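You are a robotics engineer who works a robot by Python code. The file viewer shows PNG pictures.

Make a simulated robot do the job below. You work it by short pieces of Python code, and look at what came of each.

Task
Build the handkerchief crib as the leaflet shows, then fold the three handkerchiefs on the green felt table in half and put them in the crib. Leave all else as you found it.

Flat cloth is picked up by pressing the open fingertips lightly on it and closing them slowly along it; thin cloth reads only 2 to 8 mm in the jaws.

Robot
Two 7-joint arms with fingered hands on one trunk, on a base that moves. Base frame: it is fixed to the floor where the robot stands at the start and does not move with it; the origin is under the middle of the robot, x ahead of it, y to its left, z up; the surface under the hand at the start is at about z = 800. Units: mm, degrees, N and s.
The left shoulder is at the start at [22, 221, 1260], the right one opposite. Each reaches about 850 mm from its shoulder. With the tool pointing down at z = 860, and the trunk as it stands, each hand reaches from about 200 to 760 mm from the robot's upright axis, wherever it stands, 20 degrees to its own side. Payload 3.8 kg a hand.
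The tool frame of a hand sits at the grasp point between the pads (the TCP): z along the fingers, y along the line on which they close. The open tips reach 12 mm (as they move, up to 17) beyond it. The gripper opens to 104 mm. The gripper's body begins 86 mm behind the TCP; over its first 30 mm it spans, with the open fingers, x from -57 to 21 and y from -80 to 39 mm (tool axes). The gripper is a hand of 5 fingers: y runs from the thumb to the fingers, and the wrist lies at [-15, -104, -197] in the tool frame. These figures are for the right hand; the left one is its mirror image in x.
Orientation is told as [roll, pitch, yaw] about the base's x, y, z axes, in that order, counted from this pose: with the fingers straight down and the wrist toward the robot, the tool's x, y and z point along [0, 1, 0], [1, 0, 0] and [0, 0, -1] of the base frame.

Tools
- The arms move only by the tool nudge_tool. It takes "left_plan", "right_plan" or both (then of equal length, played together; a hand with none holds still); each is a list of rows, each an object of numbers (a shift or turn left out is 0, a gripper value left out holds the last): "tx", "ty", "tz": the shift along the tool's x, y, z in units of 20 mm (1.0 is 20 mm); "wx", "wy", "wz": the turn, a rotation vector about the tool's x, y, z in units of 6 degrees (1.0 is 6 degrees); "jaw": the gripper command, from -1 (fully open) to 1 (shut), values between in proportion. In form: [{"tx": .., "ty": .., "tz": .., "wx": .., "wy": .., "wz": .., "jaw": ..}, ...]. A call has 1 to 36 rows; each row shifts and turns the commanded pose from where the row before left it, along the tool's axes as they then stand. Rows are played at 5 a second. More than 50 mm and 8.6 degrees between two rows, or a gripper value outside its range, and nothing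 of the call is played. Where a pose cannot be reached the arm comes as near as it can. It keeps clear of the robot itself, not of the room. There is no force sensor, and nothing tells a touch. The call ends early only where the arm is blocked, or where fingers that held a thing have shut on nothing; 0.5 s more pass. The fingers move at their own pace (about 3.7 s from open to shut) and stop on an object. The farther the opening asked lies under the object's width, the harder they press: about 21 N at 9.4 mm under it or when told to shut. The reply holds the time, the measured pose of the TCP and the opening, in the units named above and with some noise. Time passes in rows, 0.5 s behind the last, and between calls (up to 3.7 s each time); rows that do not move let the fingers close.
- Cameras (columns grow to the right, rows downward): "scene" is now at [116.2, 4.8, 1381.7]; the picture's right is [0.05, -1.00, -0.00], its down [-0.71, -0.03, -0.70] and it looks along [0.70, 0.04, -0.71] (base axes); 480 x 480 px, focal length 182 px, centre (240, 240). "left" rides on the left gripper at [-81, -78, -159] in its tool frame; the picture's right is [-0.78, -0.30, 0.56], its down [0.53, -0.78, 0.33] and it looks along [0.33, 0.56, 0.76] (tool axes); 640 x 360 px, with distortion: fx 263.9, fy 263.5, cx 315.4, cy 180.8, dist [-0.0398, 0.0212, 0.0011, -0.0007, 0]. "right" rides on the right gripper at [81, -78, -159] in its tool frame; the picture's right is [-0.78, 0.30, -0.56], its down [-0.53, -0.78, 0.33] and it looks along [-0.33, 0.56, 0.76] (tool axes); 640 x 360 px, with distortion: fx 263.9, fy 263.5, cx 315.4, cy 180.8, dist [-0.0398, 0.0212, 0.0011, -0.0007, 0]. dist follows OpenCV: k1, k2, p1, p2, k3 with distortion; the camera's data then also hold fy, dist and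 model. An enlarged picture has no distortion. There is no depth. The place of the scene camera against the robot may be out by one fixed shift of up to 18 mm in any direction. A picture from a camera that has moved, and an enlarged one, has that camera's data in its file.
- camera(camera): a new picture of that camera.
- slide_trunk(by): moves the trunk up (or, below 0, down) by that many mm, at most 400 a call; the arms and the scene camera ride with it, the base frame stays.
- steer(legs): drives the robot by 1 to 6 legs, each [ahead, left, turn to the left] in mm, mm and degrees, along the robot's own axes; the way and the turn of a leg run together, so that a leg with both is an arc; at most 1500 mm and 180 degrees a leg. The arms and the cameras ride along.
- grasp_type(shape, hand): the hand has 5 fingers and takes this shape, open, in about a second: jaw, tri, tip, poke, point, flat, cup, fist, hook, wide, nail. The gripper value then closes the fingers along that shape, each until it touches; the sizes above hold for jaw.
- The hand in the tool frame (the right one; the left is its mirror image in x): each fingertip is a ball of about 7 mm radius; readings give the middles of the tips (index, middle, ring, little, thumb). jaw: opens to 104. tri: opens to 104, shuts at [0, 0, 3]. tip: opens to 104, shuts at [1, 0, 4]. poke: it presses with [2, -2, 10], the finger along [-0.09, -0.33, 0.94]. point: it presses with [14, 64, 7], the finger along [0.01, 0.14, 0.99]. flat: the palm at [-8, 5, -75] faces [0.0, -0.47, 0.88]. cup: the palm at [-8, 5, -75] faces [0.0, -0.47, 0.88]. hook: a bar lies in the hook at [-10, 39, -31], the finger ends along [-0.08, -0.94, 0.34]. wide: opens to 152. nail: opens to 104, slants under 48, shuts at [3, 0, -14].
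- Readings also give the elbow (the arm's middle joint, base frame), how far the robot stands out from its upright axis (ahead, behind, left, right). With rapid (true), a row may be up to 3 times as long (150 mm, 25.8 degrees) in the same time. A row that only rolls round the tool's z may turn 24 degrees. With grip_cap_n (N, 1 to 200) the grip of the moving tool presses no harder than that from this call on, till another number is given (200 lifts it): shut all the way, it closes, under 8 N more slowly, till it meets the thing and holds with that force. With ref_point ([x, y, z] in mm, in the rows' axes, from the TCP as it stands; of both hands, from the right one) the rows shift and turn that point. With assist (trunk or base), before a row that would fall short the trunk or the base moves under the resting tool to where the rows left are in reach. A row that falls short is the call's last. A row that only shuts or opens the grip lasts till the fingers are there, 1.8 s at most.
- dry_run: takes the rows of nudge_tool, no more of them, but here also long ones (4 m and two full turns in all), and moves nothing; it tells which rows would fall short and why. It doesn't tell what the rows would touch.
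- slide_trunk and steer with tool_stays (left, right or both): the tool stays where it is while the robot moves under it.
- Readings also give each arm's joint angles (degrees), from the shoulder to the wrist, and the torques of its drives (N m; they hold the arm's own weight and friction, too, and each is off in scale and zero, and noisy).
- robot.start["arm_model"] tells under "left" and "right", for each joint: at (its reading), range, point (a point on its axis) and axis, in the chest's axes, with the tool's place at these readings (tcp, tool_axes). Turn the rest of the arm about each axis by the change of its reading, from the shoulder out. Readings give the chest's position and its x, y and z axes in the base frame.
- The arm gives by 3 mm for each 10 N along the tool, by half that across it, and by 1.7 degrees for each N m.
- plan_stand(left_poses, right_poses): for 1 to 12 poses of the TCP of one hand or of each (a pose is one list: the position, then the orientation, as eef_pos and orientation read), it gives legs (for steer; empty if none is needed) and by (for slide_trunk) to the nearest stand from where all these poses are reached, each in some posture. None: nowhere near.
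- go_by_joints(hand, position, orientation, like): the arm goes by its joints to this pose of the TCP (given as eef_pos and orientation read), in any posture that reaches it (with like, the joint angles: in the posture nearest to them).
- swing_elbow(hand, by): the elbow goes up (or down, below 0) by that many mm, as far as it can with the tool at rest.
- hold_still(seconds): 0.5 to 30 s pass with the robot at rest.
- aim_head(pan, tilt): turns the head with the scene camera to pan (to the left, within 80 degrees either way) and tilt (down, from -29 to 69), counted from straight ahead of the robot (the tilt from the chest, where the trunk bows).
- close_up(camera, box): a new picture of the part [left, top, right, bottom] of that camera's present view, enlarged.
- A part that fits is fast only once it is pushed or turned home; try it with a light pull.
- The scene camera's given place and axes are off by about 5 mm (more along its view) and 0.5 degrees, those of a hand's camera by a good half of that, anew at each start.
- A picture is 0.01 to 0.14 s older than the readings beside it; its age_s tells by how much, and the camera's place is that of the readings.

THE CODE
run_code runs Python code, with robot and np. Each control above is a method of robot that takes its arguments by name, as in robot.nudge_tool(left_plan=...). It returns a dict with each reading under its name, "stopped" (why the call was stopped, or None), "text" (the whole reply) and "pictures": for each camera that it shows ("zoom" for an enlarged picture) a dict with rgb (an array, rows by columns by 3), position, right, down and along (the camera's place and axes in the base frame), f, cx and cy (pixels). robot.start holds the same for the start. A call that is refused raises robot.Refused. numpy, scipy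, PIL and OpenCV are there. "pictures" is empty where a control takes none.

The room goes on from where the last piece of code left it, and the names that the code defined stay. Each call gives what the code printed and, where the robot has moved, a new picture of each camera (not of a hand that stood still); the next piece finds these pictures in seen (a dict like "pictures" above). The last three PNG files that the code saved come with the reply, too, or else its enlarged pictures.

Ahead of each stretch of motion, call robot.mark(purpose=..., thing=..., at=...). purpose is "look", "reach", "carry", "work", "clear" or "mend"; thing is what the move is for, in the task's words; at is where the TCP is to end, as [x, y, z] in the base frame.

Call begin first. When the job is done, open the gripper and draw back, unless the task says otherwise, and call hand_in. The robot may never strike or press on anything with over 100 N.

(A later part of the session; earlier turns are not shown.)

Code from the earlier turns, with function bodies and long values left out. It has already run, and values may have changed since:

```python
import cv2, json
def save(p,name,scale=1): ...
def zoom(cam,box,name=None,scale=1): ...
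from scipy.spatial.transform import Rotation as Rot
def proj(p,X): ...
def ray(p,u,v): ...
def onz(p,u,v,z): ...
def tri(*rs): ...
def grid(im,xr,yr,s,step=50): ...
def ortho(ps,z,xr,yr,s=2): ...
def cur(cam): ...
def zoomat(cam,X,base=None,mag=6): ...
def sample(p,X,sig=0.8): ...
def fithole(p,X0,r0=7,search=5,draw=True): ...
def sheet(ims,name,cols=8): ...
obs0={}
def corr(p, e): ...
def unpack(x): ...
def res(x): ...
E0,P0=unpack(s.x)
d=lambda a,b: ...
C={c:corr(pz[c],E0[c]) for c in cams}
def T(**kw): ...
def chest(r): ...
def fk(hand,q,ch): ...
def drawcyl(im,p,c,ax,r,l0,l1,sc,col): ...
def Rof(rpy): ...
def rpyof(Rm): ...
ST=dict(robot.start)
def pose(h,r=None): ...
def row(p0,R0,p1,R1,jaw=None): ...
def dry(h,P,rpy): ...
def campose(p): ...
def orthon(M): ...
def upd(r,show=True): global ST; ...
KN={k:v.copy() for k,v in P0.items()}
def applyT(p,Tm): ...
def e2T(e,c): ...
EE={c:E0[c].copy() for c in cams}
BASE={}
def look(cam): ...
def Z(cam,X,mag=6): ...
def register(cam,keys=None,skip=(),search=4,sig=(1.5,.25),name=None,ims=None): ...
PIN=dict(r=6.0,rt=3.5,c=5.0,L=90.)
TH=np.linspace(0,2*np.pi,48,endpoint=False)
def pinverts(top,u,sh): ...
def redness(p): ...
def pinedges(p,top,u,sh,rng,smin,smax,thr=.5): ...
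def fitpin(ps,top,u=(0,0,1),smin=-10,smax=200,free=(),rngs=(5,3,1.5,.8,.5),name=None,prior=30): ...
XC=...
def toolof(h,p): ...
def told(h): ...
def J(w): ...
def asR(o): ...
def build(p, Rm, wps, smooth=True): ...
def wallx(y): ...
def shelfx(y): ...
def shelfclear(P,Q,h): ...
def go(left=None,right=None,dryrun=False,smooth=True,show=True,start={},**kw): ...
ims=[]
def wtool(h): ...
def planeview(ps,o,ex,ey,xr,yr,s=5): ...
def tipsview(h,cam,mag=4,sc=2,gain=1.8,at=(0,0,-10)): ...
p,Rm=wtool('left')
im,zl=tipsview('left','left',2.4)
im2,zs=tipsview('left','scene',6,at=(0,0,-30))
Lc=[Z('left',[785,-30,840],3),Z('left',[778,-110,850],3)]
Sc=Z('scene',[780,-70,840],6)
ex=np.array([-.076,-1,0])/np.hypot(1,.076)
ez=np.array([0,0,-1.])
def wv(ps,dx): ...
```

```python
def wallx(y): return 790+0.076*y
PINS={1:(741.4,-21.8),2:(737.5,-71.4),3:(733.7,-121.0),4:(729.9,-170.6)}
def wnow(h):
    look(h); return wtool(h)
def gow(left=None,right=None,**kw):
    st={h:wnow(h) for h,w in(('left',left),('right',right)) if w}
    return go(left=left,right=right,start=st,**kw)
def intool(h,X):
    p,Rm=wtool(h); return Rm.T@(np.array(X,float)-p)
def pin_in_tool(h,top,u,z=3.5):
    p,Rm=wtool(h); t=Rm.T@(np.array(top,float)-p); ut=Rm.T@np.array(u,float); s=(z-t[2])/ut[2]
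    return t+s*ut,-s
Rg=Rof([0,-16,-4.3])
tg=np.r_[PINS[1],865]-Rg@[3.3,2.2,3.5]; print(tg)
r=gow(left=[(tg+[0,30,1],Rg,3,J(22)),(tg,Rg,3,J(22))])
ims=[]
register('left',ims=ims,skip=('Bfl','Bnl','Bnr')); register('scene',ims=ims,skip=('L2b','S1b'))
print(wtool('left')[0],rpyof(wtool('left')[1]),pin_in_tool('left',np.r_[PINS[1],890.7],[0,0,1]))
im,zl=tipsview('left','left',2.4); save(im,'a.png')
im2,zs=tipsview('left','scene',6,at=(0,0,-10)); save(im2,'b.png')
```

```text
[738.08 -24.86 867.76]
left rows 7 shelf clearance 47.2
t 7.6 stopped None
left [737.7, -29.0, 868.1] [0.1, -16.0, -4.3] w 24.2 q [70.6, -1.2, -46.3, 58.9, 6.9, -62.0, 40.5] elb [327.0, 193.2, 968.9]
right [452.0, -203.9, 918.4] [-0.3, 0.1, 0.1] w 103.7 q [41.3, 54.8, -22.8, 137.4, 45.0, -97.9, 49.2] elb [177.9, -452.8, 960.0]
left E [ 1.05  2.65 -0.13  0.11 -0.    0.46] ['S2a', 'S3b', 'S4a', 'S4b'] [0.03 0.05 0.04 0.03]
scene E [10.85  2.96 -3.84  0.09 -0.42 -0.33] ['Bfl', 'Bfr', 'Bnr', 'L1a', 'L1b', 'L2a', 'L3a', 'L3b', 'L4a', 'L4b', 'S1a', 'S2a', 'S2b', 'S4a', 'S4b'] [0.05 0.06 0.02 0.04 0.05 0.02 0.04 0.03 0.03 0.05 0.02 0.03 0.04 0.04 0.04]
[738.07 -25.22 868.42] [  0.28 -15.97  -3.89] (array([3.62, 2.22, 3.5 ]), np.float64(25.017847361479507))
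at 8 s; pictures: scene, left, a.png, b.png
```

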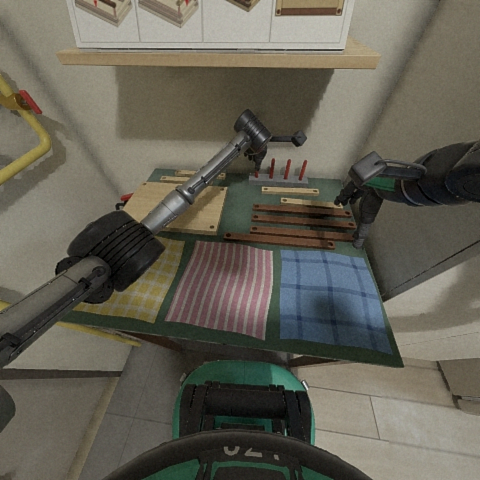

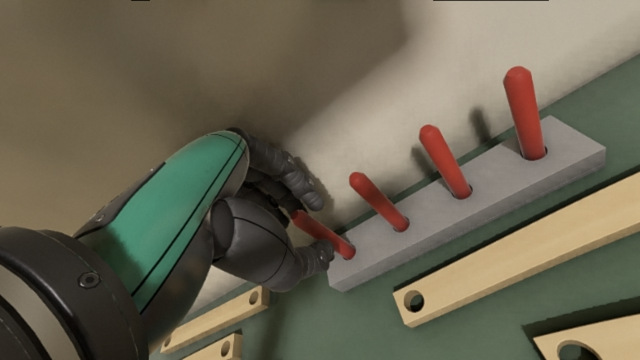

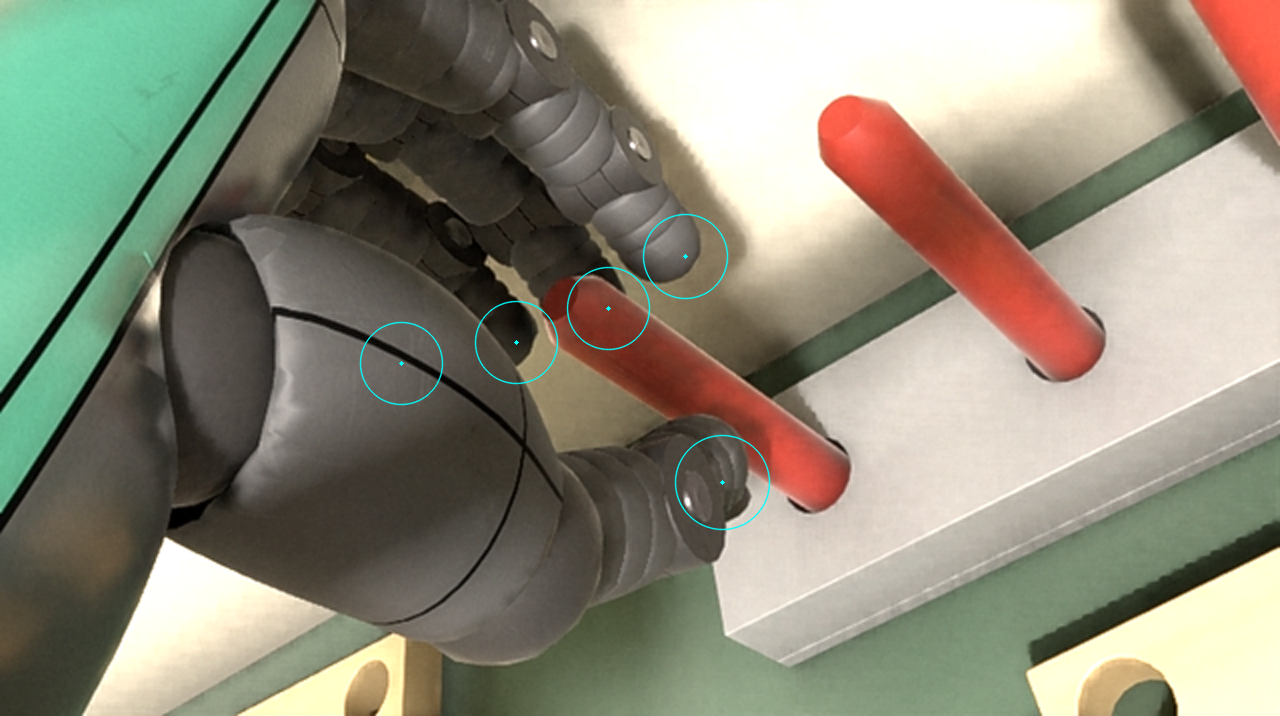

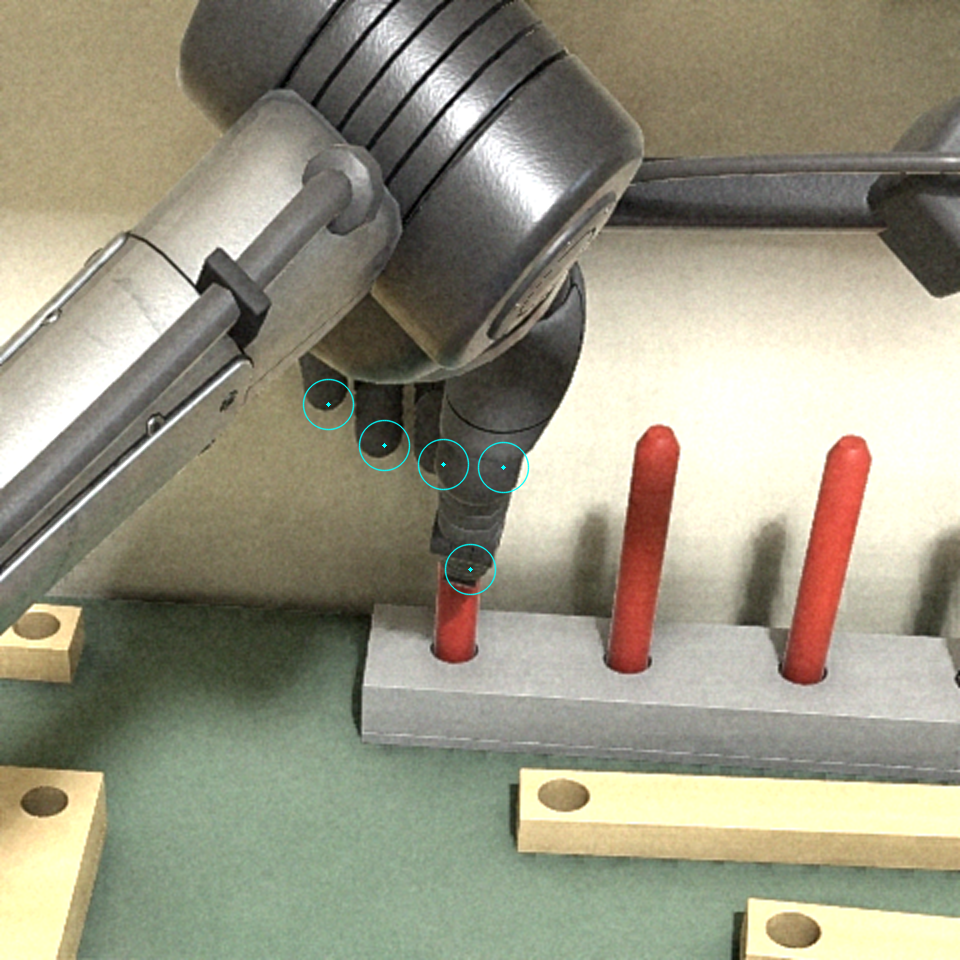

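```python
def grip(h,jaw,n=0,show=True,**kw):
    r=upd(robot.nudge_tool(**{h+'_plan':[{'jaw':float(jaw)}]+[{'tx':0.}]*n},**kw),show); return r
r=grip('left',1); print(ST['left_fingertips'])
look('left');look('scene')
X=np.r_[PINS[1],890.7]
t,u,sh,ims=fitpin([Z('left',X-[0,0,40],3),Z('scene',X-[0,0,45])],X,smax=62,name='a.png',prior=5)
print(pin_in_tool('left',t,u),wtool('left')[0])
```

```text
t 9.4 stopped None
left [737.8, -28.4, 868.2] [0.2, -16.0, -4.3] w 4.3 q [70.5, -1.2, -46.3, 59.0, 6.9, -62.0, 40.5] elb [326.8, 194.0, 969.1]
right [451.9, -203.8, 918.4] [-0.3, 0.1, 0.1] w 103.7 q [41.3, 54.9, -22.8, 137.4, 45.0, -97.9, 49.2] elb [177.9, -452.8, 960.0]
[[-4.9, 8.0, 4.5], [11.5, 7.6, 3.8], [27.4, 3.1, -0.2], [43.5, 5.2, -12.0], [0.2, -8.7, 2.1]]
pin top [740.45 -21.72 893.44] bot [740.82 -21.69 808.44] lean [-0.25 -0.02] {} n [71, 44] med 0.19
(array([2.85, 1.5 , 3.5 ]), np.float64(28.27286315639347)) [737.99 -24.41 868.11]
at 9 s; pictures: scene, left, a.png
```

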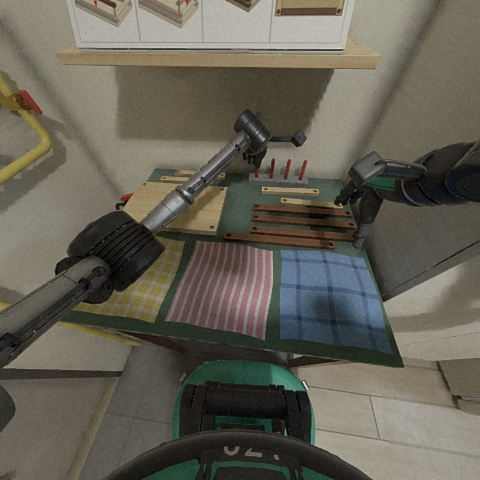

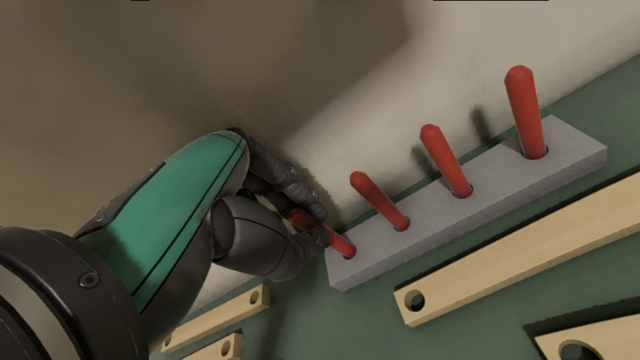

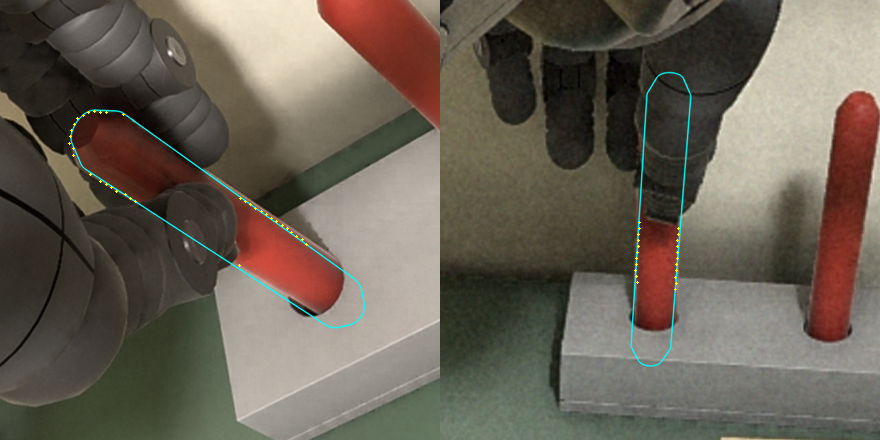

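```python
p,Rm=wnow('left'); off=p-np.r_[PINS[1],0]; off[2]=0
tg=np.r_[KN['Bfl'][:2],894]+off
robot.mark(purpose='carry',thing='first pin into the base',at=list(tg-[0,0,26]))
r=gow(left=[(p+[0,0,26],None,3),(p+[-12,30,34],None,2),(tg+[0,-30,6],None,9),(tg,None,2)])
ims=[]
register('left',ims=ims,skip=('Bnl',)); register('scene',ims=ims,skip=('L2b','S1b'))
p,Rm=wtool('left'); print(p,rpyof(Rm),ST['left_fingertips'])
X=p-off+[0,0,24]
zl=Z('left',X-[0,0,55],3); zs=Z('scene',X-[0,0,65])
t,u,sh,ims=fitpin([zl,zs],X,free=('L',),name='a.png',prior=5)
save(zl,'b.png',2); save(zs,'c.png',2)
```

```text
left rows 17 shelf clearance 23.3
t 13.2 stopped None
left [690.2, 350.2, 892.4] [-0.2, -16.2, -4.6] w 3.9 q [51.7, 45.6, -22.3, 84.8, 45.9, -57.4, 8.6] elb [223.9, 421.9, 957.1]
right [451.9, -203.7, 918.5] [-0.4, 0.1, 0.1] w 103.7 q [41.3, 54.9, -22.8, 137.4, 45.0, -97.9, 49.2] elb [177.9, -452.8, 960.0]
left E [ 0.17  0.63  1.06 -0.14 -0.08  0.26] ['Bfl', 'S3b', 'S4a'] [0.03 0.01 0.05]
scene E [10.92  2.95 -3.71  0.1  -0.41 -0.33] ['Bfl', 'Bfr', 'Bnl', 'Bnr', 'L1a', 'L1b', 'L2a', 'L3a', 'L3b', 'L4a', 'L4b', 'S1a', 'S2a', 'S2b', 'S3b', 'S4a', 'S4b'] [0.05 0.03 0.05 0.02 0.07 0.04 0.02 0.03 0.06 0.03 0.11 0.02 0.02 0.07 0.02 0.04 0.01]
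[690.06 351.02 893.3 ] [ -0.37 -16.29  -4.3 ] [[-7.2, 6.0, 3.8], [11.5, 7.6, 3.8], [27.4, 3.1, -0.2], [43.5, 5.2, -12.0], [0.2, -8.7, 2.1]]
pin top [694.67 352.86 917.26] bot [694.92 352.47 832.79] lean [-0.17  0.26] {'L': np.float64(84.47)} n [89, 127] med 0.333
at 13 s; pictures: scene, left, a.png, b.png, c.png
```

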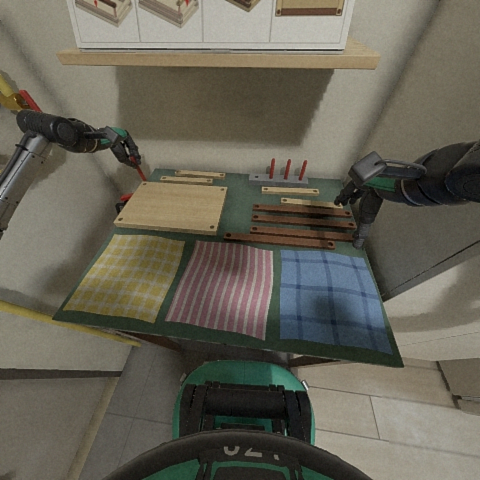

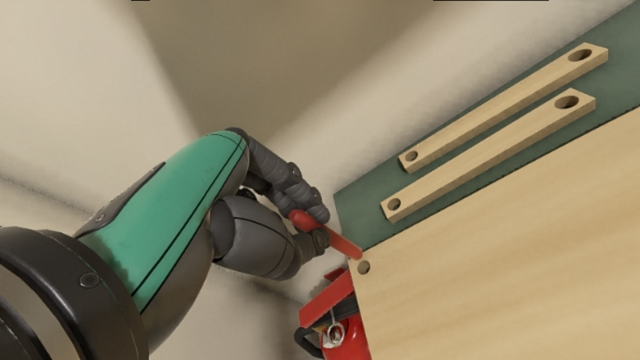

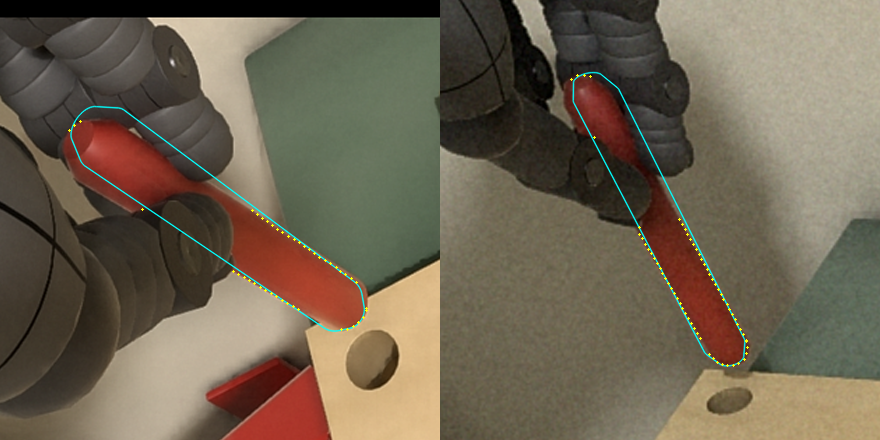

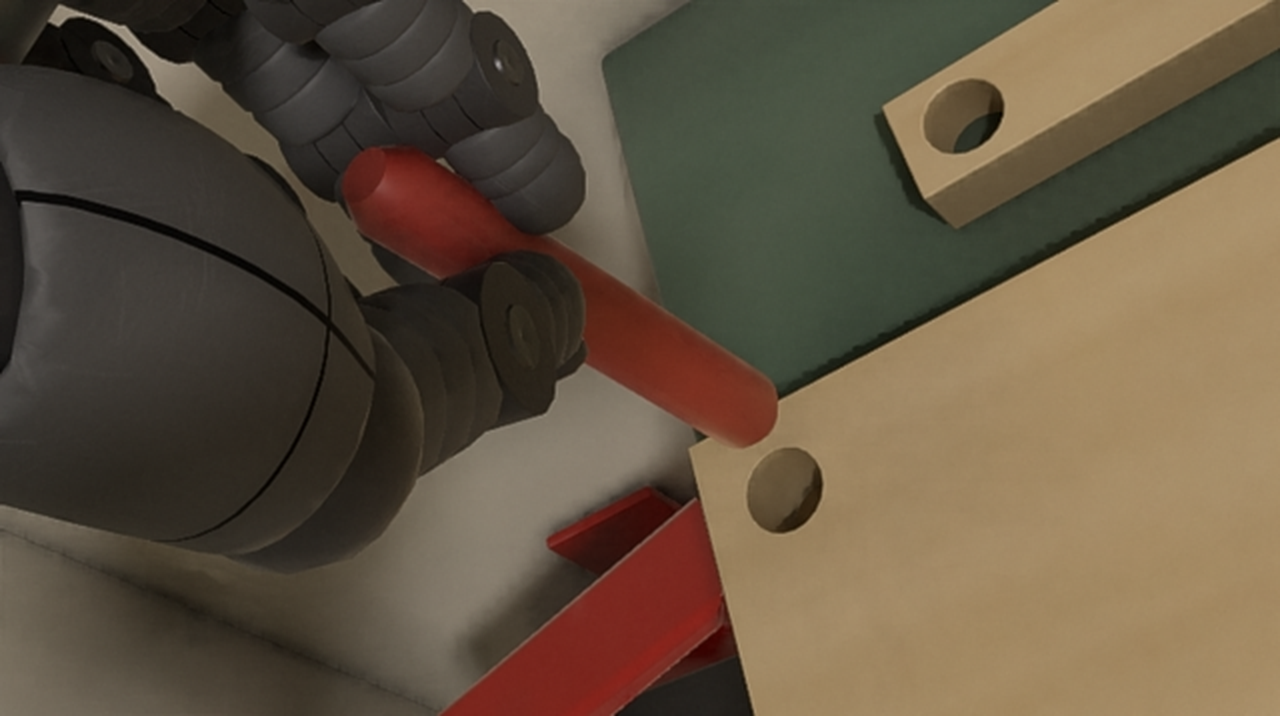

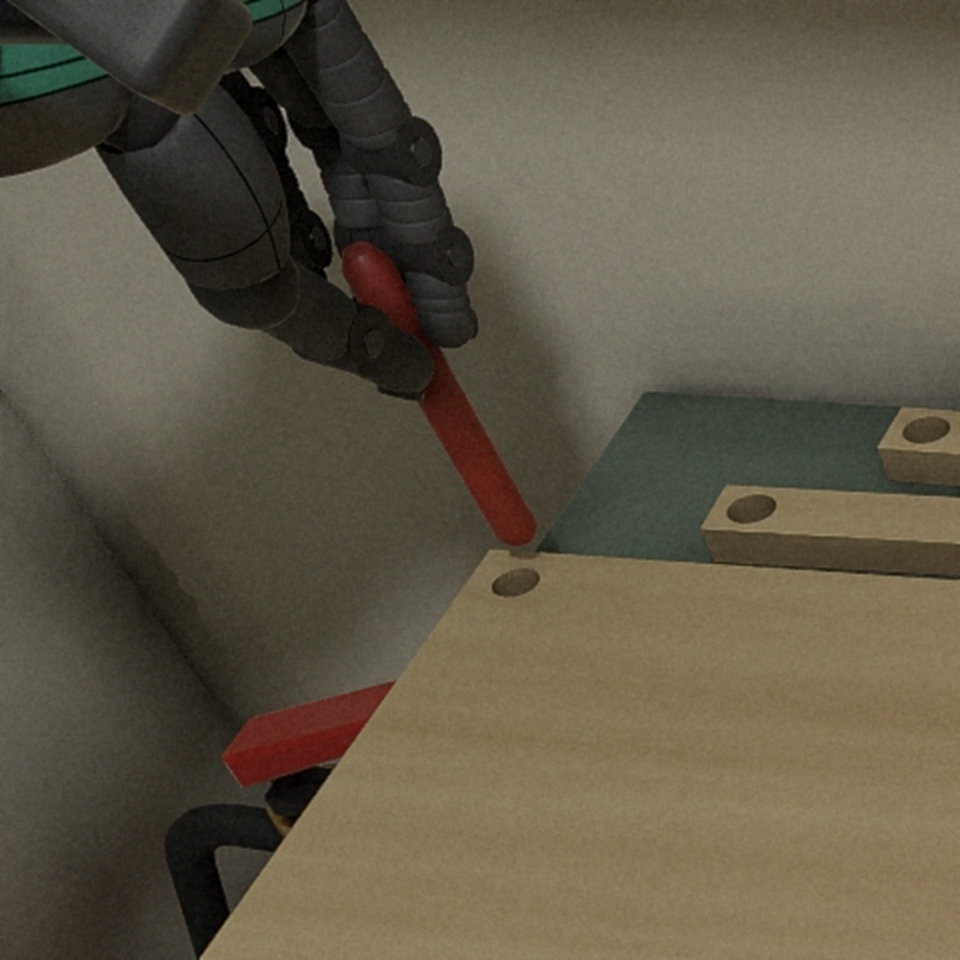

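```python
import re
def cmdpose(h):
    def tips(rw):
        t=robot.dry_run(**{h+'_plan':[rw]})['text']; m=re.search(h+r' fingertips at the last pose.*?: (\[\[.*?\]\])',t); return np.array(json.loads(m.group(1))).mean(0)
    ex=(tips({'tx':90.})-tips({'tx':-90.}))/3600; ey=(tips({'ty':90.})-tips({'ty':-90.}))/3600
    Rm=orthon(np.array([ex,ey,np.cross(ex,ey)]).T)
    return tips({'tx':0.})-Rm@np.array(ST[h+'_fingertips']).mean(0),Rm
for h in('left','right'):
    pc,Rc=cmdpose(h); pt,Rt=told(h); print(h,pc,rpyof(Rc),pt,rpyof(Rt))
def irls(res,x,steps,fs,it=12):
    x=np.array(x,float); steps=np.array(steps,float)
    for _ in range(it):
        r0=res(x); Jm=np.array([(res(x+np.eye(len(x))[i]*steps[i])-res(x-np.eye(len(x))[i]*steps[i]))/2 for i in range(len(x))]).T
        w=1/np.sqrt(1+(r0/fs)**2); dx=np.linalg.lstsq(Jm*w[:,None],-r0*w,rcond=None)[0]; x=x+dx*steps
        if np.abs(dx).max()<.05: break
    return x,res(x)
def fitpin(ps,top,u=(0,0,1),smin=-10,smax=200,free=(),rngs=(5,4,2.5,1.5,.8,.5),name=None,prior=10):
    top=np.array(top,float); u=np.array(u,float); u/=np.linalg.norm(u); sh=dict(PIN); top0=top.copy()
    for rng in rngs:
        ed=[pinedges(p,top,u,sh,rng,smin,smax) for p in ps]
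        fr=free if rng<3 else ()
        def un(x):
            s=dict(sh); s.update({k:x[5+i] for i,k in enumerate(fr)}); uu=np.array([x[3],x[4],1.]); return x[:3],uu/np.linalg.norm(uu),s
        def res(x):
            V=pinverts(*un(x)); o=[(x[:3]-top0)/prior*.15,x[3:5]*.5]
            for p,e in zip(ps,ed):
                if len(e): o.append(((e[:,:2]*e[:,2:4]).sum(1)-(proj(p,V)@e[:,2:4].T).max(0))*e[:,4])
            return np.concatenate(o)
        x,rr=irls(res,np.r_[top,u[:2]/u[2],[sh[k] for k in fr]],[.1,.1,.1,.002,.002]+[.1]*len(fr),max(.12,rng/3)); top,u,sh=un(x)
    ims=[]
    for p,e in zip(ps,ed):
        uv=proj(p,pinverts(top,u,sh)); im=np.ascontiguousarray(np.clip(p['rgb']*1.4,0,255).astype(np.uint8)); c=uv.mean(0); hw=max(np.ptp(uv,axis=0))*.75; k=560/(2*hw)
        im=cv2.warpAffine(im,np.array([[k,0,-k*(c[0]-hw-.5)-.5],[0,k,-k*(c[1]-hw-.5)-.5]]),(560,560),flags=cv2.INTER_CUBIC)
        cv2.polylines(im,[(cv2.convexHull(((uv-c+hw)*k-.5).astype(np.float32))*16).astype(np.int32)],True,(0,255,255),1,cv2.LINE_AA,4)
        for q in e[::2]: cv2.circle(im,tuple(((q[:2]-c+hw)*k).astype(int).tolist()),1,(255,255,0),-1)
        ims.append(im)
    if name: sheet(ims,name)
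    print('pin top',top,'bot',top-u*sh['L'],'lean',np.degrees(u[:2]),{k:round(float(sh[k]),2) for k in free},'n',[len(e) for e in ed],'med',np.median(np.abs(rr)).round(3))
    return top,u,sh,ims
t,u,sh,ims=fitpin([zl,zs],X,free=('L','r'),name='a.png')
print(pin_in_tool('left',t,u),KN['Bfl'])
```

```text
Traceback (most recent call last):
  File "code21", line 10, in <module>
    pc,Rc=cmdpose(h); pt,Rt=told(h); print(h,pc,rpyof(Rc),pt,rpyof(Rt))
          ~~~~~~~^^^
  File "code21", line 6, in cmdpose
    ex=(tips({'tx':90.})-tips({'tx':-90.}))/3600; ey=(tips({'ty':90.})-tips({'ty':-90.}))/3600
        ~~~~^^^^^^^^^^^^
  File "code21", line 5, in tips
    t=robot.dry_run(**{h+'_plan':[rw]})['text']; m=re.search(h+r' fingertips at the last pose.*?: (\[\[.*?\]\])',t); return np.array(json.loads(m.group(1))).mean(0)
      ~~~~~~~~~~~~~^^^^^^^^^^^^^^^^^^^^
Refused: 90.0 is not a number from -75 to 75
at 13 s; pictures: none, as the robot has not moved
```

```python
def cmdpose(h):
    def tips(rw):
        t=robot.dry_run(**{h+'_plan':[rw]})['text']; m=re.search(h+r' fingertips at the last pose.*?: (\[\[.*?\]\])',t); return np.array(json.loads(m.group(1))).mean(0)
    ex=(tips({'tx':60.})-tips({'tx':-60.}))/2400; ey=(tips({'ty':60.})-tips({'ty':-60.}))/2400
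    Rm=orthon(np.array([ex,ey,np.cross(ex,ey)]).T)
    return tips({'tx':0.})-Rm@np.array(ST[h+'_fingertips']).mean(0),Rm
def irls(res,x,steps,fs,it=12):
    x=np.array(x,float); steps=np.array(steps,float)
    for _ in range(it):
        r0=res(x); Jm=np.array([(res(x+np.eye(len(x))[i]*steps[i])-res(x-np.eye(len(x))[i]*steps[i]))/2 for i in range(len(x))]).T
        w=1/np.sqrt(1+(r0/fs)**2); dx=np.linalg.lstsq(Jm*w[:,None],-r0*w,rcond=None)[0]; x=x+dx*steps
        if np.abs(dx).max()<.05: break
    return x,res(x)
def fitpin(ps,top,u=(0,0,1),smin=-10,smax=200,free=(),rngs=(5,4,2.5,1.5,.8,.5),name=None,prior=10):
    top=np.array(top,float); u=np.array(u,float); u/=np.linalg.norm(u); sh=dict(PIN); top0=top.copy()
    for rng in rngs:
        ed=[pinedges(p,top,u,sh,rng,smin,smax) for p in ps]
        fr=free if rng<3 else ()
        def un(x):
            s=dict(sh); s.update({k:x[5+i] for i,k in enumerate(fr)}); uu=np.array([x[3],x[4],1.]); return x[:3],uu/np.linalg.norm(uu),s
        def res(x):
            V=pinverts(*un(x)); o=[(x[:3]-top0)/prior*.15,x[3:5]*.5]
            for p,e in zip(ps,ed):
                if len(e): o.append(((e[:,:2]*e[:,2:4]).sum(1)-(proj(p,V)@e[:,2:4].T).max(0))*e[:,4])
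            return np.concatenate(o)
        x,rr=irls(res,np.r_[top,u[:2]/u[2],[sh[k] for k in fr]],[.1,.1,.1,.002,.002]+[.1]*len(fr),max(.12,rng/3)); top,u,sh=un(x)
    ims=[]
    for p,e in zip(ps,ed):
        uv=proj(p,pinverts(top,u,sh)); im=np.ascontiguousarray(np.clip(p['rgb']*1.4,0,255).astype(np.uint8)); c=uv.mean(0); hw=max(np.ptp(uv,axis=0))*.75; k=560/(2*hw)
        im=cv2.warpAffine(im,np.array([[k,0,-k*(c[0]-hw-.5)-.5],[0,k,-k*(c[1]-hw-.5)-.5]]),(560,560),flags=cv2.INTER_CUBIC)
        cv2.polylines(im,[(cv2.convexHull(((uv-c+hw)*k-.5).astype(np.float32))*16).astype(np.int32)],True,(0,255,255),1,cv2.LINE_AA,4)
        for q in e[::2]: cv2.circle(im,tuple(((q[:2]-c+hw)*k).astype(int).tolist()),1,(255,255,0),-1)
        ims.append(im)
    if name: sheet(ims,name)
    print('pin top',top,'bot',top-u*sh['L'],'lean',np.degrees(u[:2]),{k:round(float(sh[k]),2) for k in free},'n',[len(e) for e in ed],'med',np.median(np.abs(rr)).round(3))
    return top,u,sh,ims
t,u,sh,ims=fitpin([zl,zs],X,free=('L','r'),name='a.png')
print(pin_in_tool('left',t,u),KN['Bfl'])
for h in('left','right'):
    pc,Rc=cmdpose(h); pt,Rt=told(h); print(h,pc,rpyof(Rc),pt,rpyof(Rt))
```

```text
pin top [693.18 355.14 917.14] bot [695.29 351.74 832.5 ] lean [-1.43  2.3 ] {'L': 84.74, 'r': 5.58} n [200, 208] med 0.142
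(array([3.35, 2.66, 3.5 ]), np.float64(26.508699874475216)) [689.17 355.51 822.2 ]
left [689.83 349.35 892.21] [ -0.1  -16.19  -4.45] [690.03 350.14 892.24] [ -0.23 -16.2   -4.6 ]
right [ 452.1  -203.97  918.63] [-0.41  0.17  0.06] [ 451.85 -203.84  918.48] [-0.33  0.14  0.11]
at 13 s; pictures: scene, a.png
```

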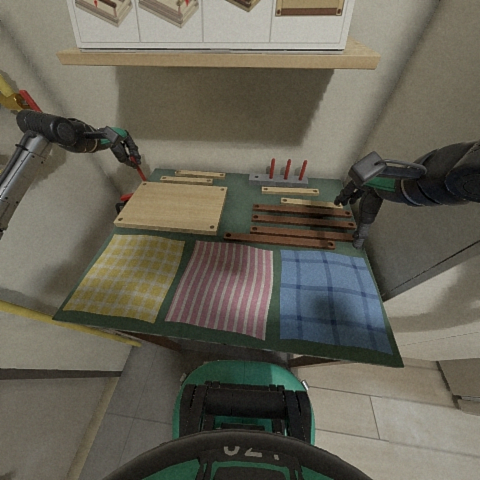

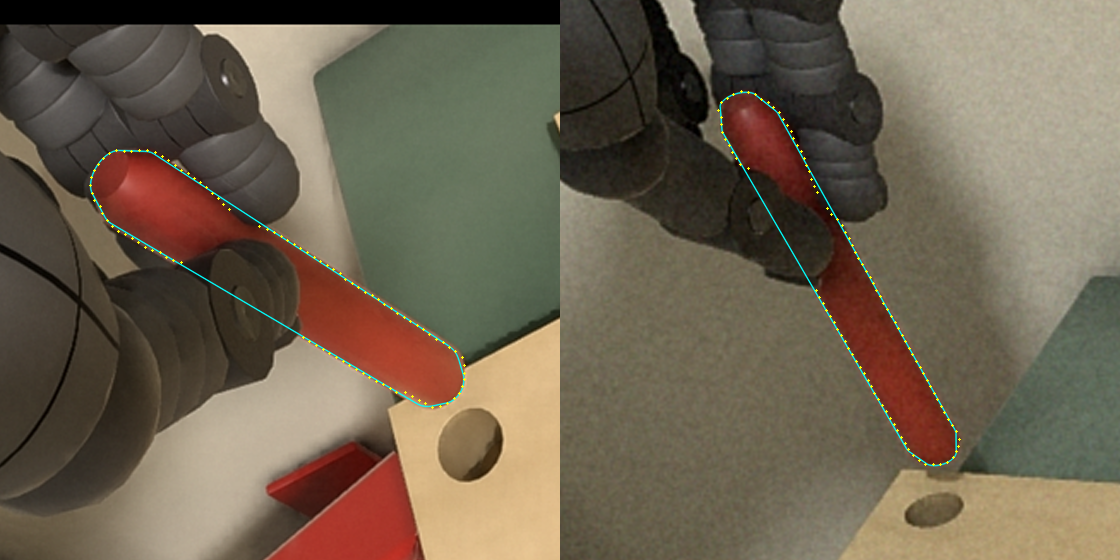

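```python
PIN.update(L=84.8,r=5.7)
def gow(left=None,right=None,**kw):
    W={}
    for h,w in(('left',left),('right',right)):
        if not w: continue
        pw,Rw=wnow(h); pt,Rt=toolof(h,BASE[h]); D=Rt@Rw.T
        W[h]=[((None if x[0] is None else np.array(x[0],float)-pw+pt),(None if x[1] is None else D@asR(x[1])))+tuple(x[2:]) for x in w]
    return go(**W,**kw)
def rot_between(a,b):
    a=a/np.linalg.norm(a); b=np.array(b,float)/np.linalg.norm(b); v=np.cross(a,b); s=np.linalg.norm(v)
    return np.eye(3) if s<1e-9 else Rot.from_rotvec(v/s*np.arctan2(s,a@b)).as_matrix()
def pin_target(h,t,u,hole,dz,k=1.):
    p,Rm=wtool(h); D=Rot.from_rotvec(k*Rot.from_matrix(rot_between(u,[0,0,1])).as_rotvec()).as_matrix(); bot=t-u*PIN['L']
    return np.array(hole)+[0,0,dz]+D@(p-bot),D@Rm
def heldpin(h,t,u):
    p,Rm=wtool(h); HELD[h]=(Rm.T@(t-p),Rm.T@u)
HELD={}
def seepin(h,cs,name='a.png',skip=(),smax=200):
    for c in cs: register(c,skip=skip)
    p,Rm=wtool(h); t=p+Rm@HELD[h][0]; u=Rm@HELD[h][1]
    ps=[Z(c,t-u*50,3 if c==h else 6) for c in cs]
    t,u,sh,ims=fitpin([q for q in ps if q is not None],t,u,name=name,smax=smax); heldpin(h,t,u); print('tool',p,rpyof(Rm),'held',HELD[h]); return t,u
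heldpin('left',t,u)
pt_,Rt_=pin_target('left',t,u,KN['Bfl'],2.5); print(pt_,rpyof(Rt_))
r=gow(left=[(pt_,Rt_,3)])
t,u=seepin('left',['left','scene'],skip=('L2b','S1b','Bfl')); print(t-u*PIN['L']-KN['Bfl'])
```

```text
[685.46 352.35 885.6 ] [  1.89 -14.68  -4.9 ]
left rows 4 shelf clearance 62.4
t 14.2 stopped None
left [685.5, 350.8, 884.4] [2.1, -14.6, -5.2] w 3.1 q [51.7, 45.8, -23.4, 85.4, 44.1, -58.7, 8.9] elb [223.9, 421.9, 957.1]
right [451.9, -203.7, 918.4] [-0.3, 0.1, 0.1] w 103.7 q [41.3, 54.8, -22.8, 137.4, 45.0, -97.9, 49.2] elb [177.9, -452.8, 960.0]
left E [ 0.01  0.72  1.16 -0.09 -0.1   0.31] ['S3b', 'S4a', 'S4b'] [0.01 0.   0.  ]
scene E [10.97  2.87 -3.72  0.09 -0.41 -0.32] ['Bfr', 'Bnl', 'Bnr', 'L1a', 'L1b', 'L2a', 'L3a', 'L3b', 'L4a', 'L4b', 'S1a', 'S2a', 'S2b', 'S3b', 'S4a', 'S4b'] [0.05 0.03 0.02 0.05 0.03 0.01 0.02 0.03 0.01 0.09 0.05 0.01 0.08 0.04 0.04 0.02]
pin top [688.24 355.98 909.79] bot [691.69 356.37 825.06] lean [-2.33 -0.26] {} n [139, 180] med 0.173
tool [685.29 352.   885.58] [  1.98 -14.67  -4.82] held (array([  5.  ,   8.65, -22.6 ]), array([ 0.03,  0.21, -0.98]))
[2.52 0.86 2.86]
at 14 s; pictures: scene, left, a.png
```

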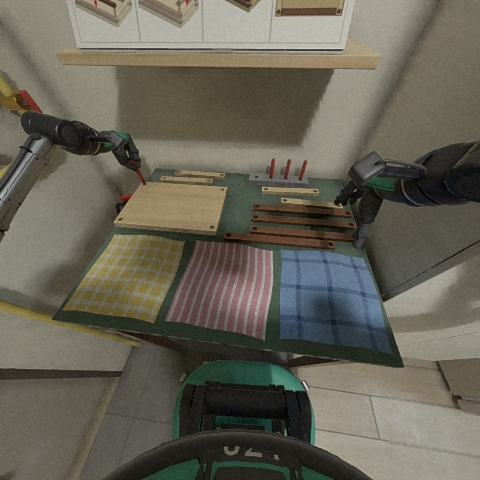

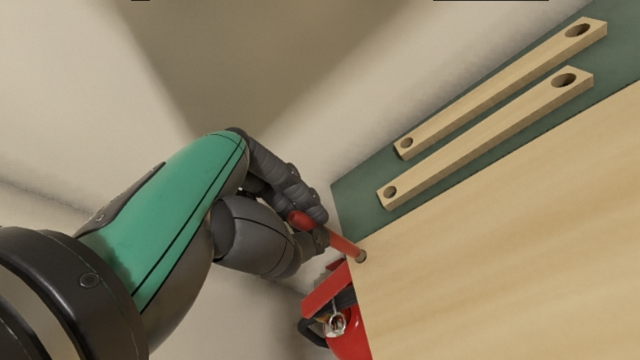

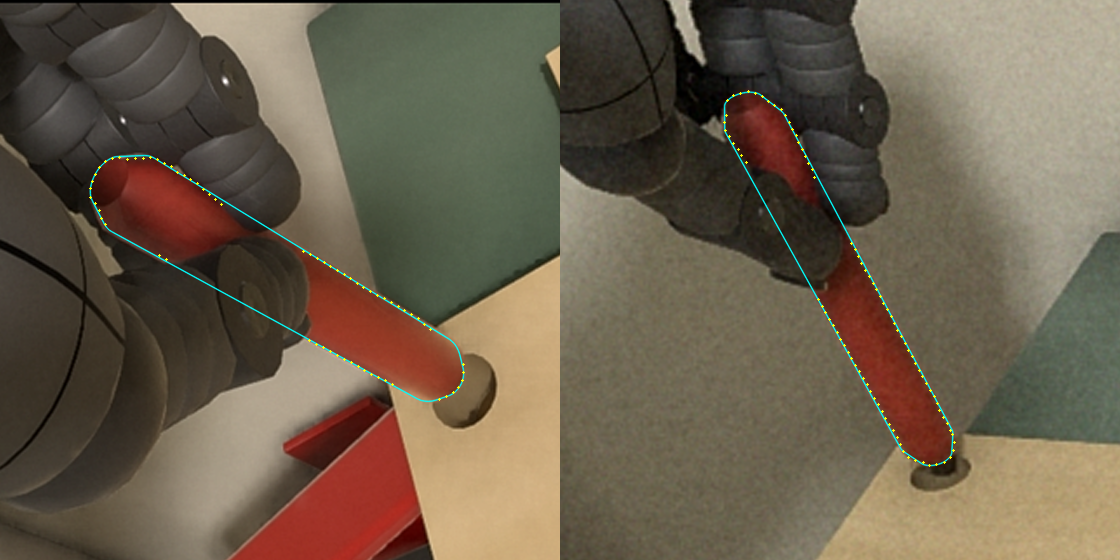

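```python
print(ST['left_fingertips'])
pt_,Rt_=pin_target('left',t,u,KN['Bfl']+[-.4,0,0],1.0)
r=gow(left=[(pt_,Rt_,1),(pt_-[0,0,8],None,2)],smooth=False)
print(ST['left_fingertips'])
t,u=seepin('left',['left','scene'],skip=('L2b','S1b','Bfl'),smax=70); print(t-u*PIN['L']-KN['Bfl'])
```

```text
[[-5.7, 5.8, 3.6], [11.7, 7.1, 3.7], [27.6, 1.6, 0.3], [42.3, 4.7, -11.4], [-1.5, -9.8, 2.1]]
left rows 3 shelf clearance 56.0
t 15.2 stopped None
left [685.4, 350.9, 874.7] [1.8, -12.5, -5.1] w 2.3 q [52.6, 45.0, -24.2, 83.5, 44.6, -59.9, 8.1] elb [227.8, 418.9, 957.0]
right [451.9, -203.8, 918.4] [-0.3, 0.1, 0.1] w 103.7 q [41.3, 54.9, -22.8, 137.4, 45.0, -97.9, 49.2] elb [177.9, -452.8, 960.0]
[[-5.7, 5.8, 3.6], [12.8, 7.2, 4.1], [27.6, 1.6, 0.3], [42.3, 4.7, -11.4], [-0.1, -9.0, 2.6]]
left E [-0.04  0.68  1.36 -0.09 -0.08  0.33] ['S3b', 'S4a', 'S4b'] [0. 0. 0.]
scene E [10.93  2.87 -3.64  0.09 -0.41 -0.32] ['Bfr', 'Bnl', 'Bnr', 'L1a', 'L1b', 'L2a', 'L3a', 'L3b', 'L4a', 'L4b', 'S1a', 'S2a', 'S2b', 'S3b', 'S4a', 'S4b'] [0.05 0.04 0.02 0.04 0.03 0.03 0.03 0.03 0.03 0.1  0.04 0.02 0.08 0.02 0.05 0.01]
pin top [689.6  356.48 899.49] bot [691.95 357.94 814.73] lean [-1.59 -0.99] {} n [110, 122] med 0.144
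tool [685.06 352.04 876.  ] [  1.72 -12.59  -4.77] held (array([  5.46,   9.17, -21.86]), array([ 0.01,  0.19, -0.98]))
[ 2.78  2.43 -7.47]
at 15 s; pictures: scene, left, a.png
```

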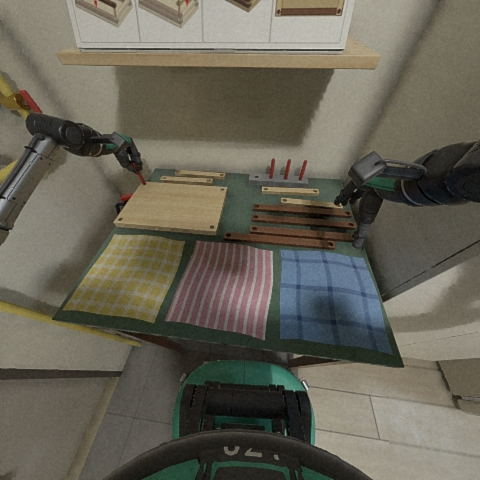

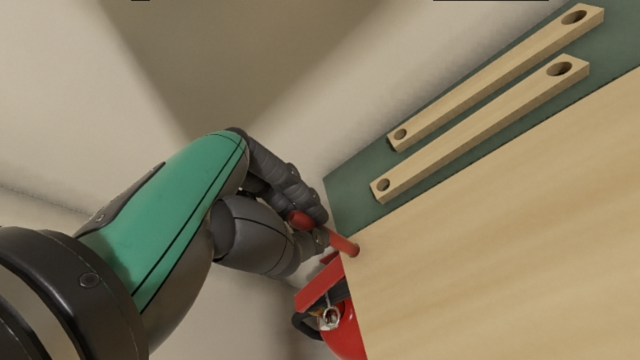

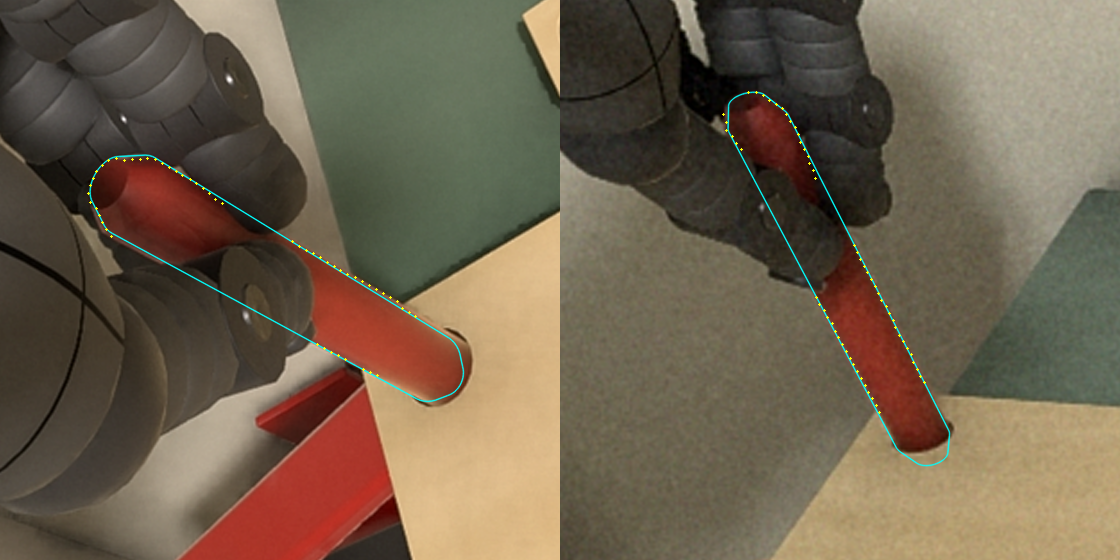

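```python
robot.mark(purpose='work',thing='press the first pin home',at=[685,352,863])
p,Rm=wtool('left'); tq0=np.array(ST['left_joint torques'])
r=gow(left=[(p+[0,0,-13],None,3)],smooth=False)
print(ST['left_fingertips'],np.array(ST['left_joint torques'])-tq0)
HELD['left']=(HELD['left'][0],HELD['left'][1])
t,u=seepin('left',['left','scene'],skip=('L2b','S1b','Bfl'),smax=62); print(t-u*PIN['L']-KN['Bfl'],cmdpose('left')[0],told('left')[0])
```

```text
left rows 3 shelf clearance 63.0
t 16.2 stopped None
left [685.3, 350.2, 866.0] [1.7, -12.6, -5.1] w 2.3 q [51.7, 44.7, -24.3, 83.1, 44.3, -58.6, 8.0] elb [226.1, 418.1, 952.9]
right [451.3, -204.1, 918.5] [-0.3, 0.1, 0.1] w 103.7 q [41.3, 54.9, -22.8, 137.4, 45.0, -97.8, 49.2] elb [177.9, -452.8, 960.0]
[[-4.4, 5.7, 3.0], [12.8, 7.2, 4.1], [27.6, 1.6, 0.3], [42.3, 4.7, -11.4], [0.6, -7.5, 1.9]] [-3.45 -0.84 -2.58 -2.09  0.14 -0.95 -0.05]
left E [-0.04  0.59  1.38 -0.05 -0.12  0.34] ['S3b', 'S4a', 'S4b'] [0. 0. 0.]
scene E [10.76  2.86 -3.67  0.1  -0.42 -0.32] ['Bfr', 'Bnl', 'Bnr', 'L1a', 'L1b', 'L2a', 'L3a', 'L3b', 'L4a', 'L4b', 'S1a', 'S2a', 'S2b', 'S3b', 'S4a', 'S4b'] [0.05 0.05 0.02 0.05 0.08 0.02 0.04 0.05 0.01 0.1  0.02 0.03 0.09 0.02 0.04 0.04]
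pin top [691.33 357.06 890.6 ] bot [690.01 356.26 805.82] lean [0.89 0.55] {} n [106, 113] med 0.329
tool [684.83 351.21 867.61] [  1.72 -12.74  -4.78] held (array([  7.01,  10.91, -20.9 ]), array([ 0.04,  0.23, -0.97]))
[  0.84   0.75 -16.39] [684.76 350.28 862.04] [685.04 350.06 866.07]
at 16 s; pictures: scene, left, a.png
```

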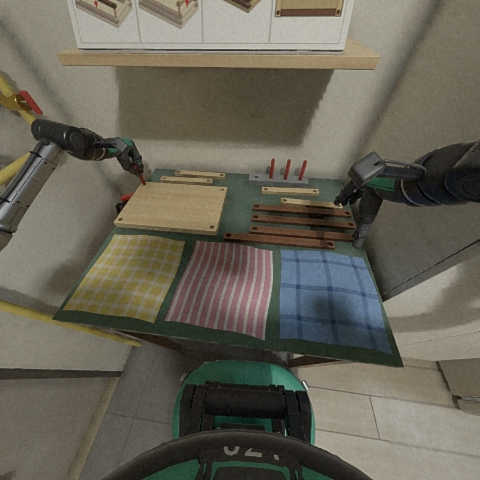

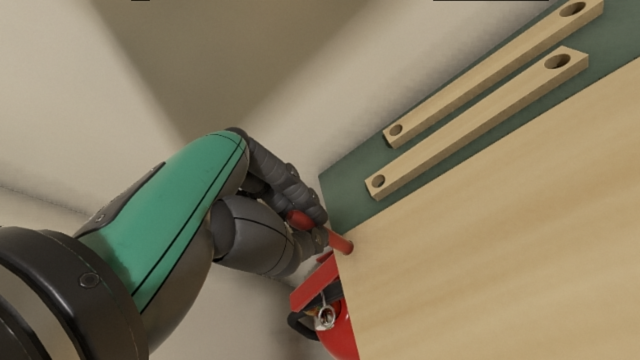

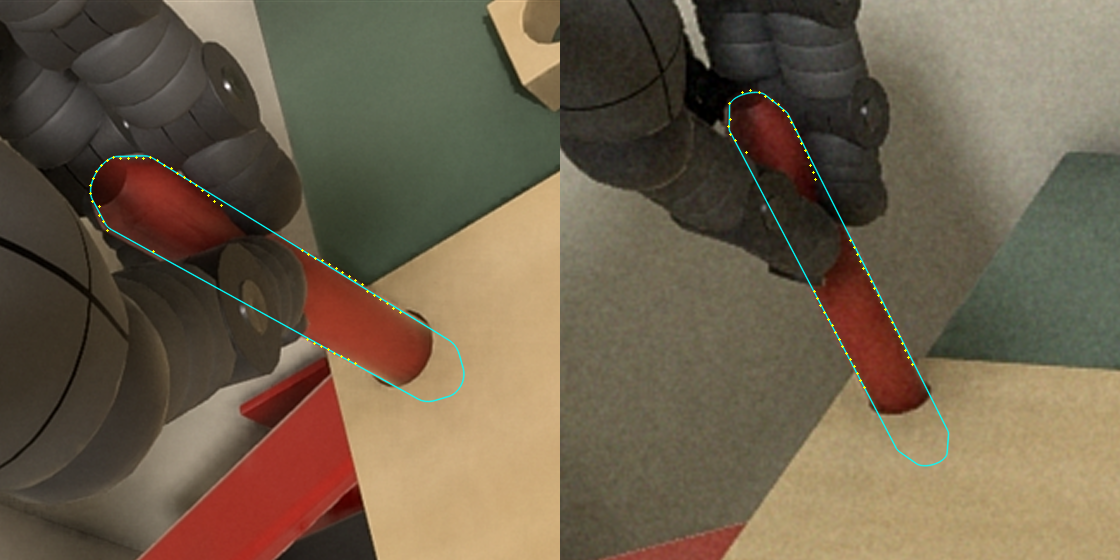

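```python
z=corr(obs0['left','Bnr'][0],E0['left']); X=KN['Bnr']
im=cv2.resize(np.clip(z['rgb']*1.8,0,255).astype(np.uint8),None,fx=1,fy=1)
c=proj(z,X); k=10; hw=36
im=cv2.warpAffine(im,np.array([[k,0,-k*(c[0]-hw-.5)-.5],[0,k,-k*(c[1]-hw-.5)-.5]]),(720,720),flags=cv2.INTER_CUBIC); im2=im.copy()
for dp,col in((0,(0,255,255)),(12,(255,0,0)),(16,(0,255,0)),(20,(0,0,255))):
    uv=(proj(z,X+np.c_[6.47*np.cos(TH),6.47*np.sin(TH),-dp*np.ones(48)])-c+hw)*k
    for q in uv: cv2.circle(im2,(int(q[0]),int(q[1])),2,col,-1)
save(np.hstack([im,im2]),'a.png')
```

```text
at 16 s; pictures: a.png
```

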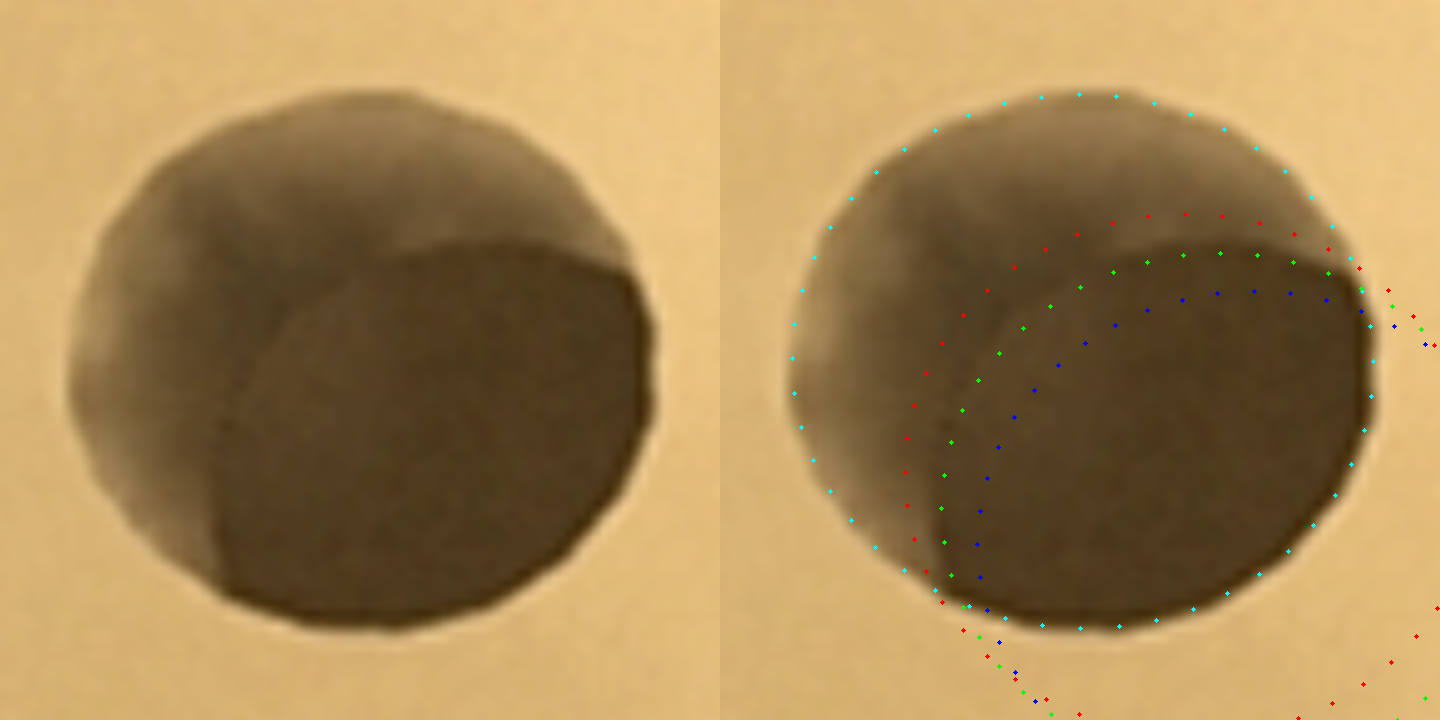

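```python
def shift(h,d,n=2,jaw=None,show=True,extra=0,**kw):
    pt,Rt=told(h); v=Rt.T@np.array(d,float)/20/n
    rows=[dict(tx=float(v[0]),ty=float(v[1]),tz=float(v[2])) for _ in range(n)]+[{'tx':0.} for _ in range(extra)]
    if jaw is not None: rows[0]['jaw']=float(jaw)
    return upd(robot.nudge_tool(**{h+'_plan':rows},**kw),show)
look('scene'); zb0=Z('scene',KN['Bfl']+[0,0,35]); zl0=Z('left',KN['Bfl']+[0,0,30],4)
robot.mark(purpose='work',thing='light pull on the first pin',at=[685,352,870])
r=shift('left',[0,0,7.5],2)
look('scene'); look('left'); zb1=Z('scene',KN['Bfl']+[0,0,35]); zl1=Z('left',KN['Bfl']+[0,0,30],4)
print(cmdpose('left')[0],told('left')[0],ST['left_joint torques'],tq0)
save(np.hstack([zb0['rgb'],zb1['rgb']]),'a.png',2); save(np.vstack([zl0['rgb'],zl1['rgb']]),'b.png',1.5)
for k in('Bnl','Bnr','Bfr'): print(k,fithole(Z('scene',KN[k]),KN[k],6.47)[0]-KN[k])
```

```text
t 17.2 stopped None
left [685.2, 350.9, 869.5] [1.7, -12.3, -5.1] w 2.7 q [52.2, 44.8, -24.2, 83.1, 44.5, -59.5, 7.9] elb [228.0, 418.0, 955.0]
right [451.8, -203.9, 918.7] [-0.3, 0.1, 0.1] w 103.7 q [41.3, 54.9, -22.8, 137.4, 45.0, -97.9, 49.2] elb [177.9, -452.8, 960.0]
[685.08 350.7  869.56] [685.2  351.   869.16] [15.34, 5.05, 5.45, 4.73, -0.2, 1.16, -0.1] [15.14  5.19  5.54  4.79 -0.25  1.23 -0.08]
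Bnl [0.01 0.13 0.  ]
Bnr [-0.    0.08  0.  ]
Bfr [0.1  0.08 0.  ]
at 17 s; pictures: scene, left, a.png, b.png
```

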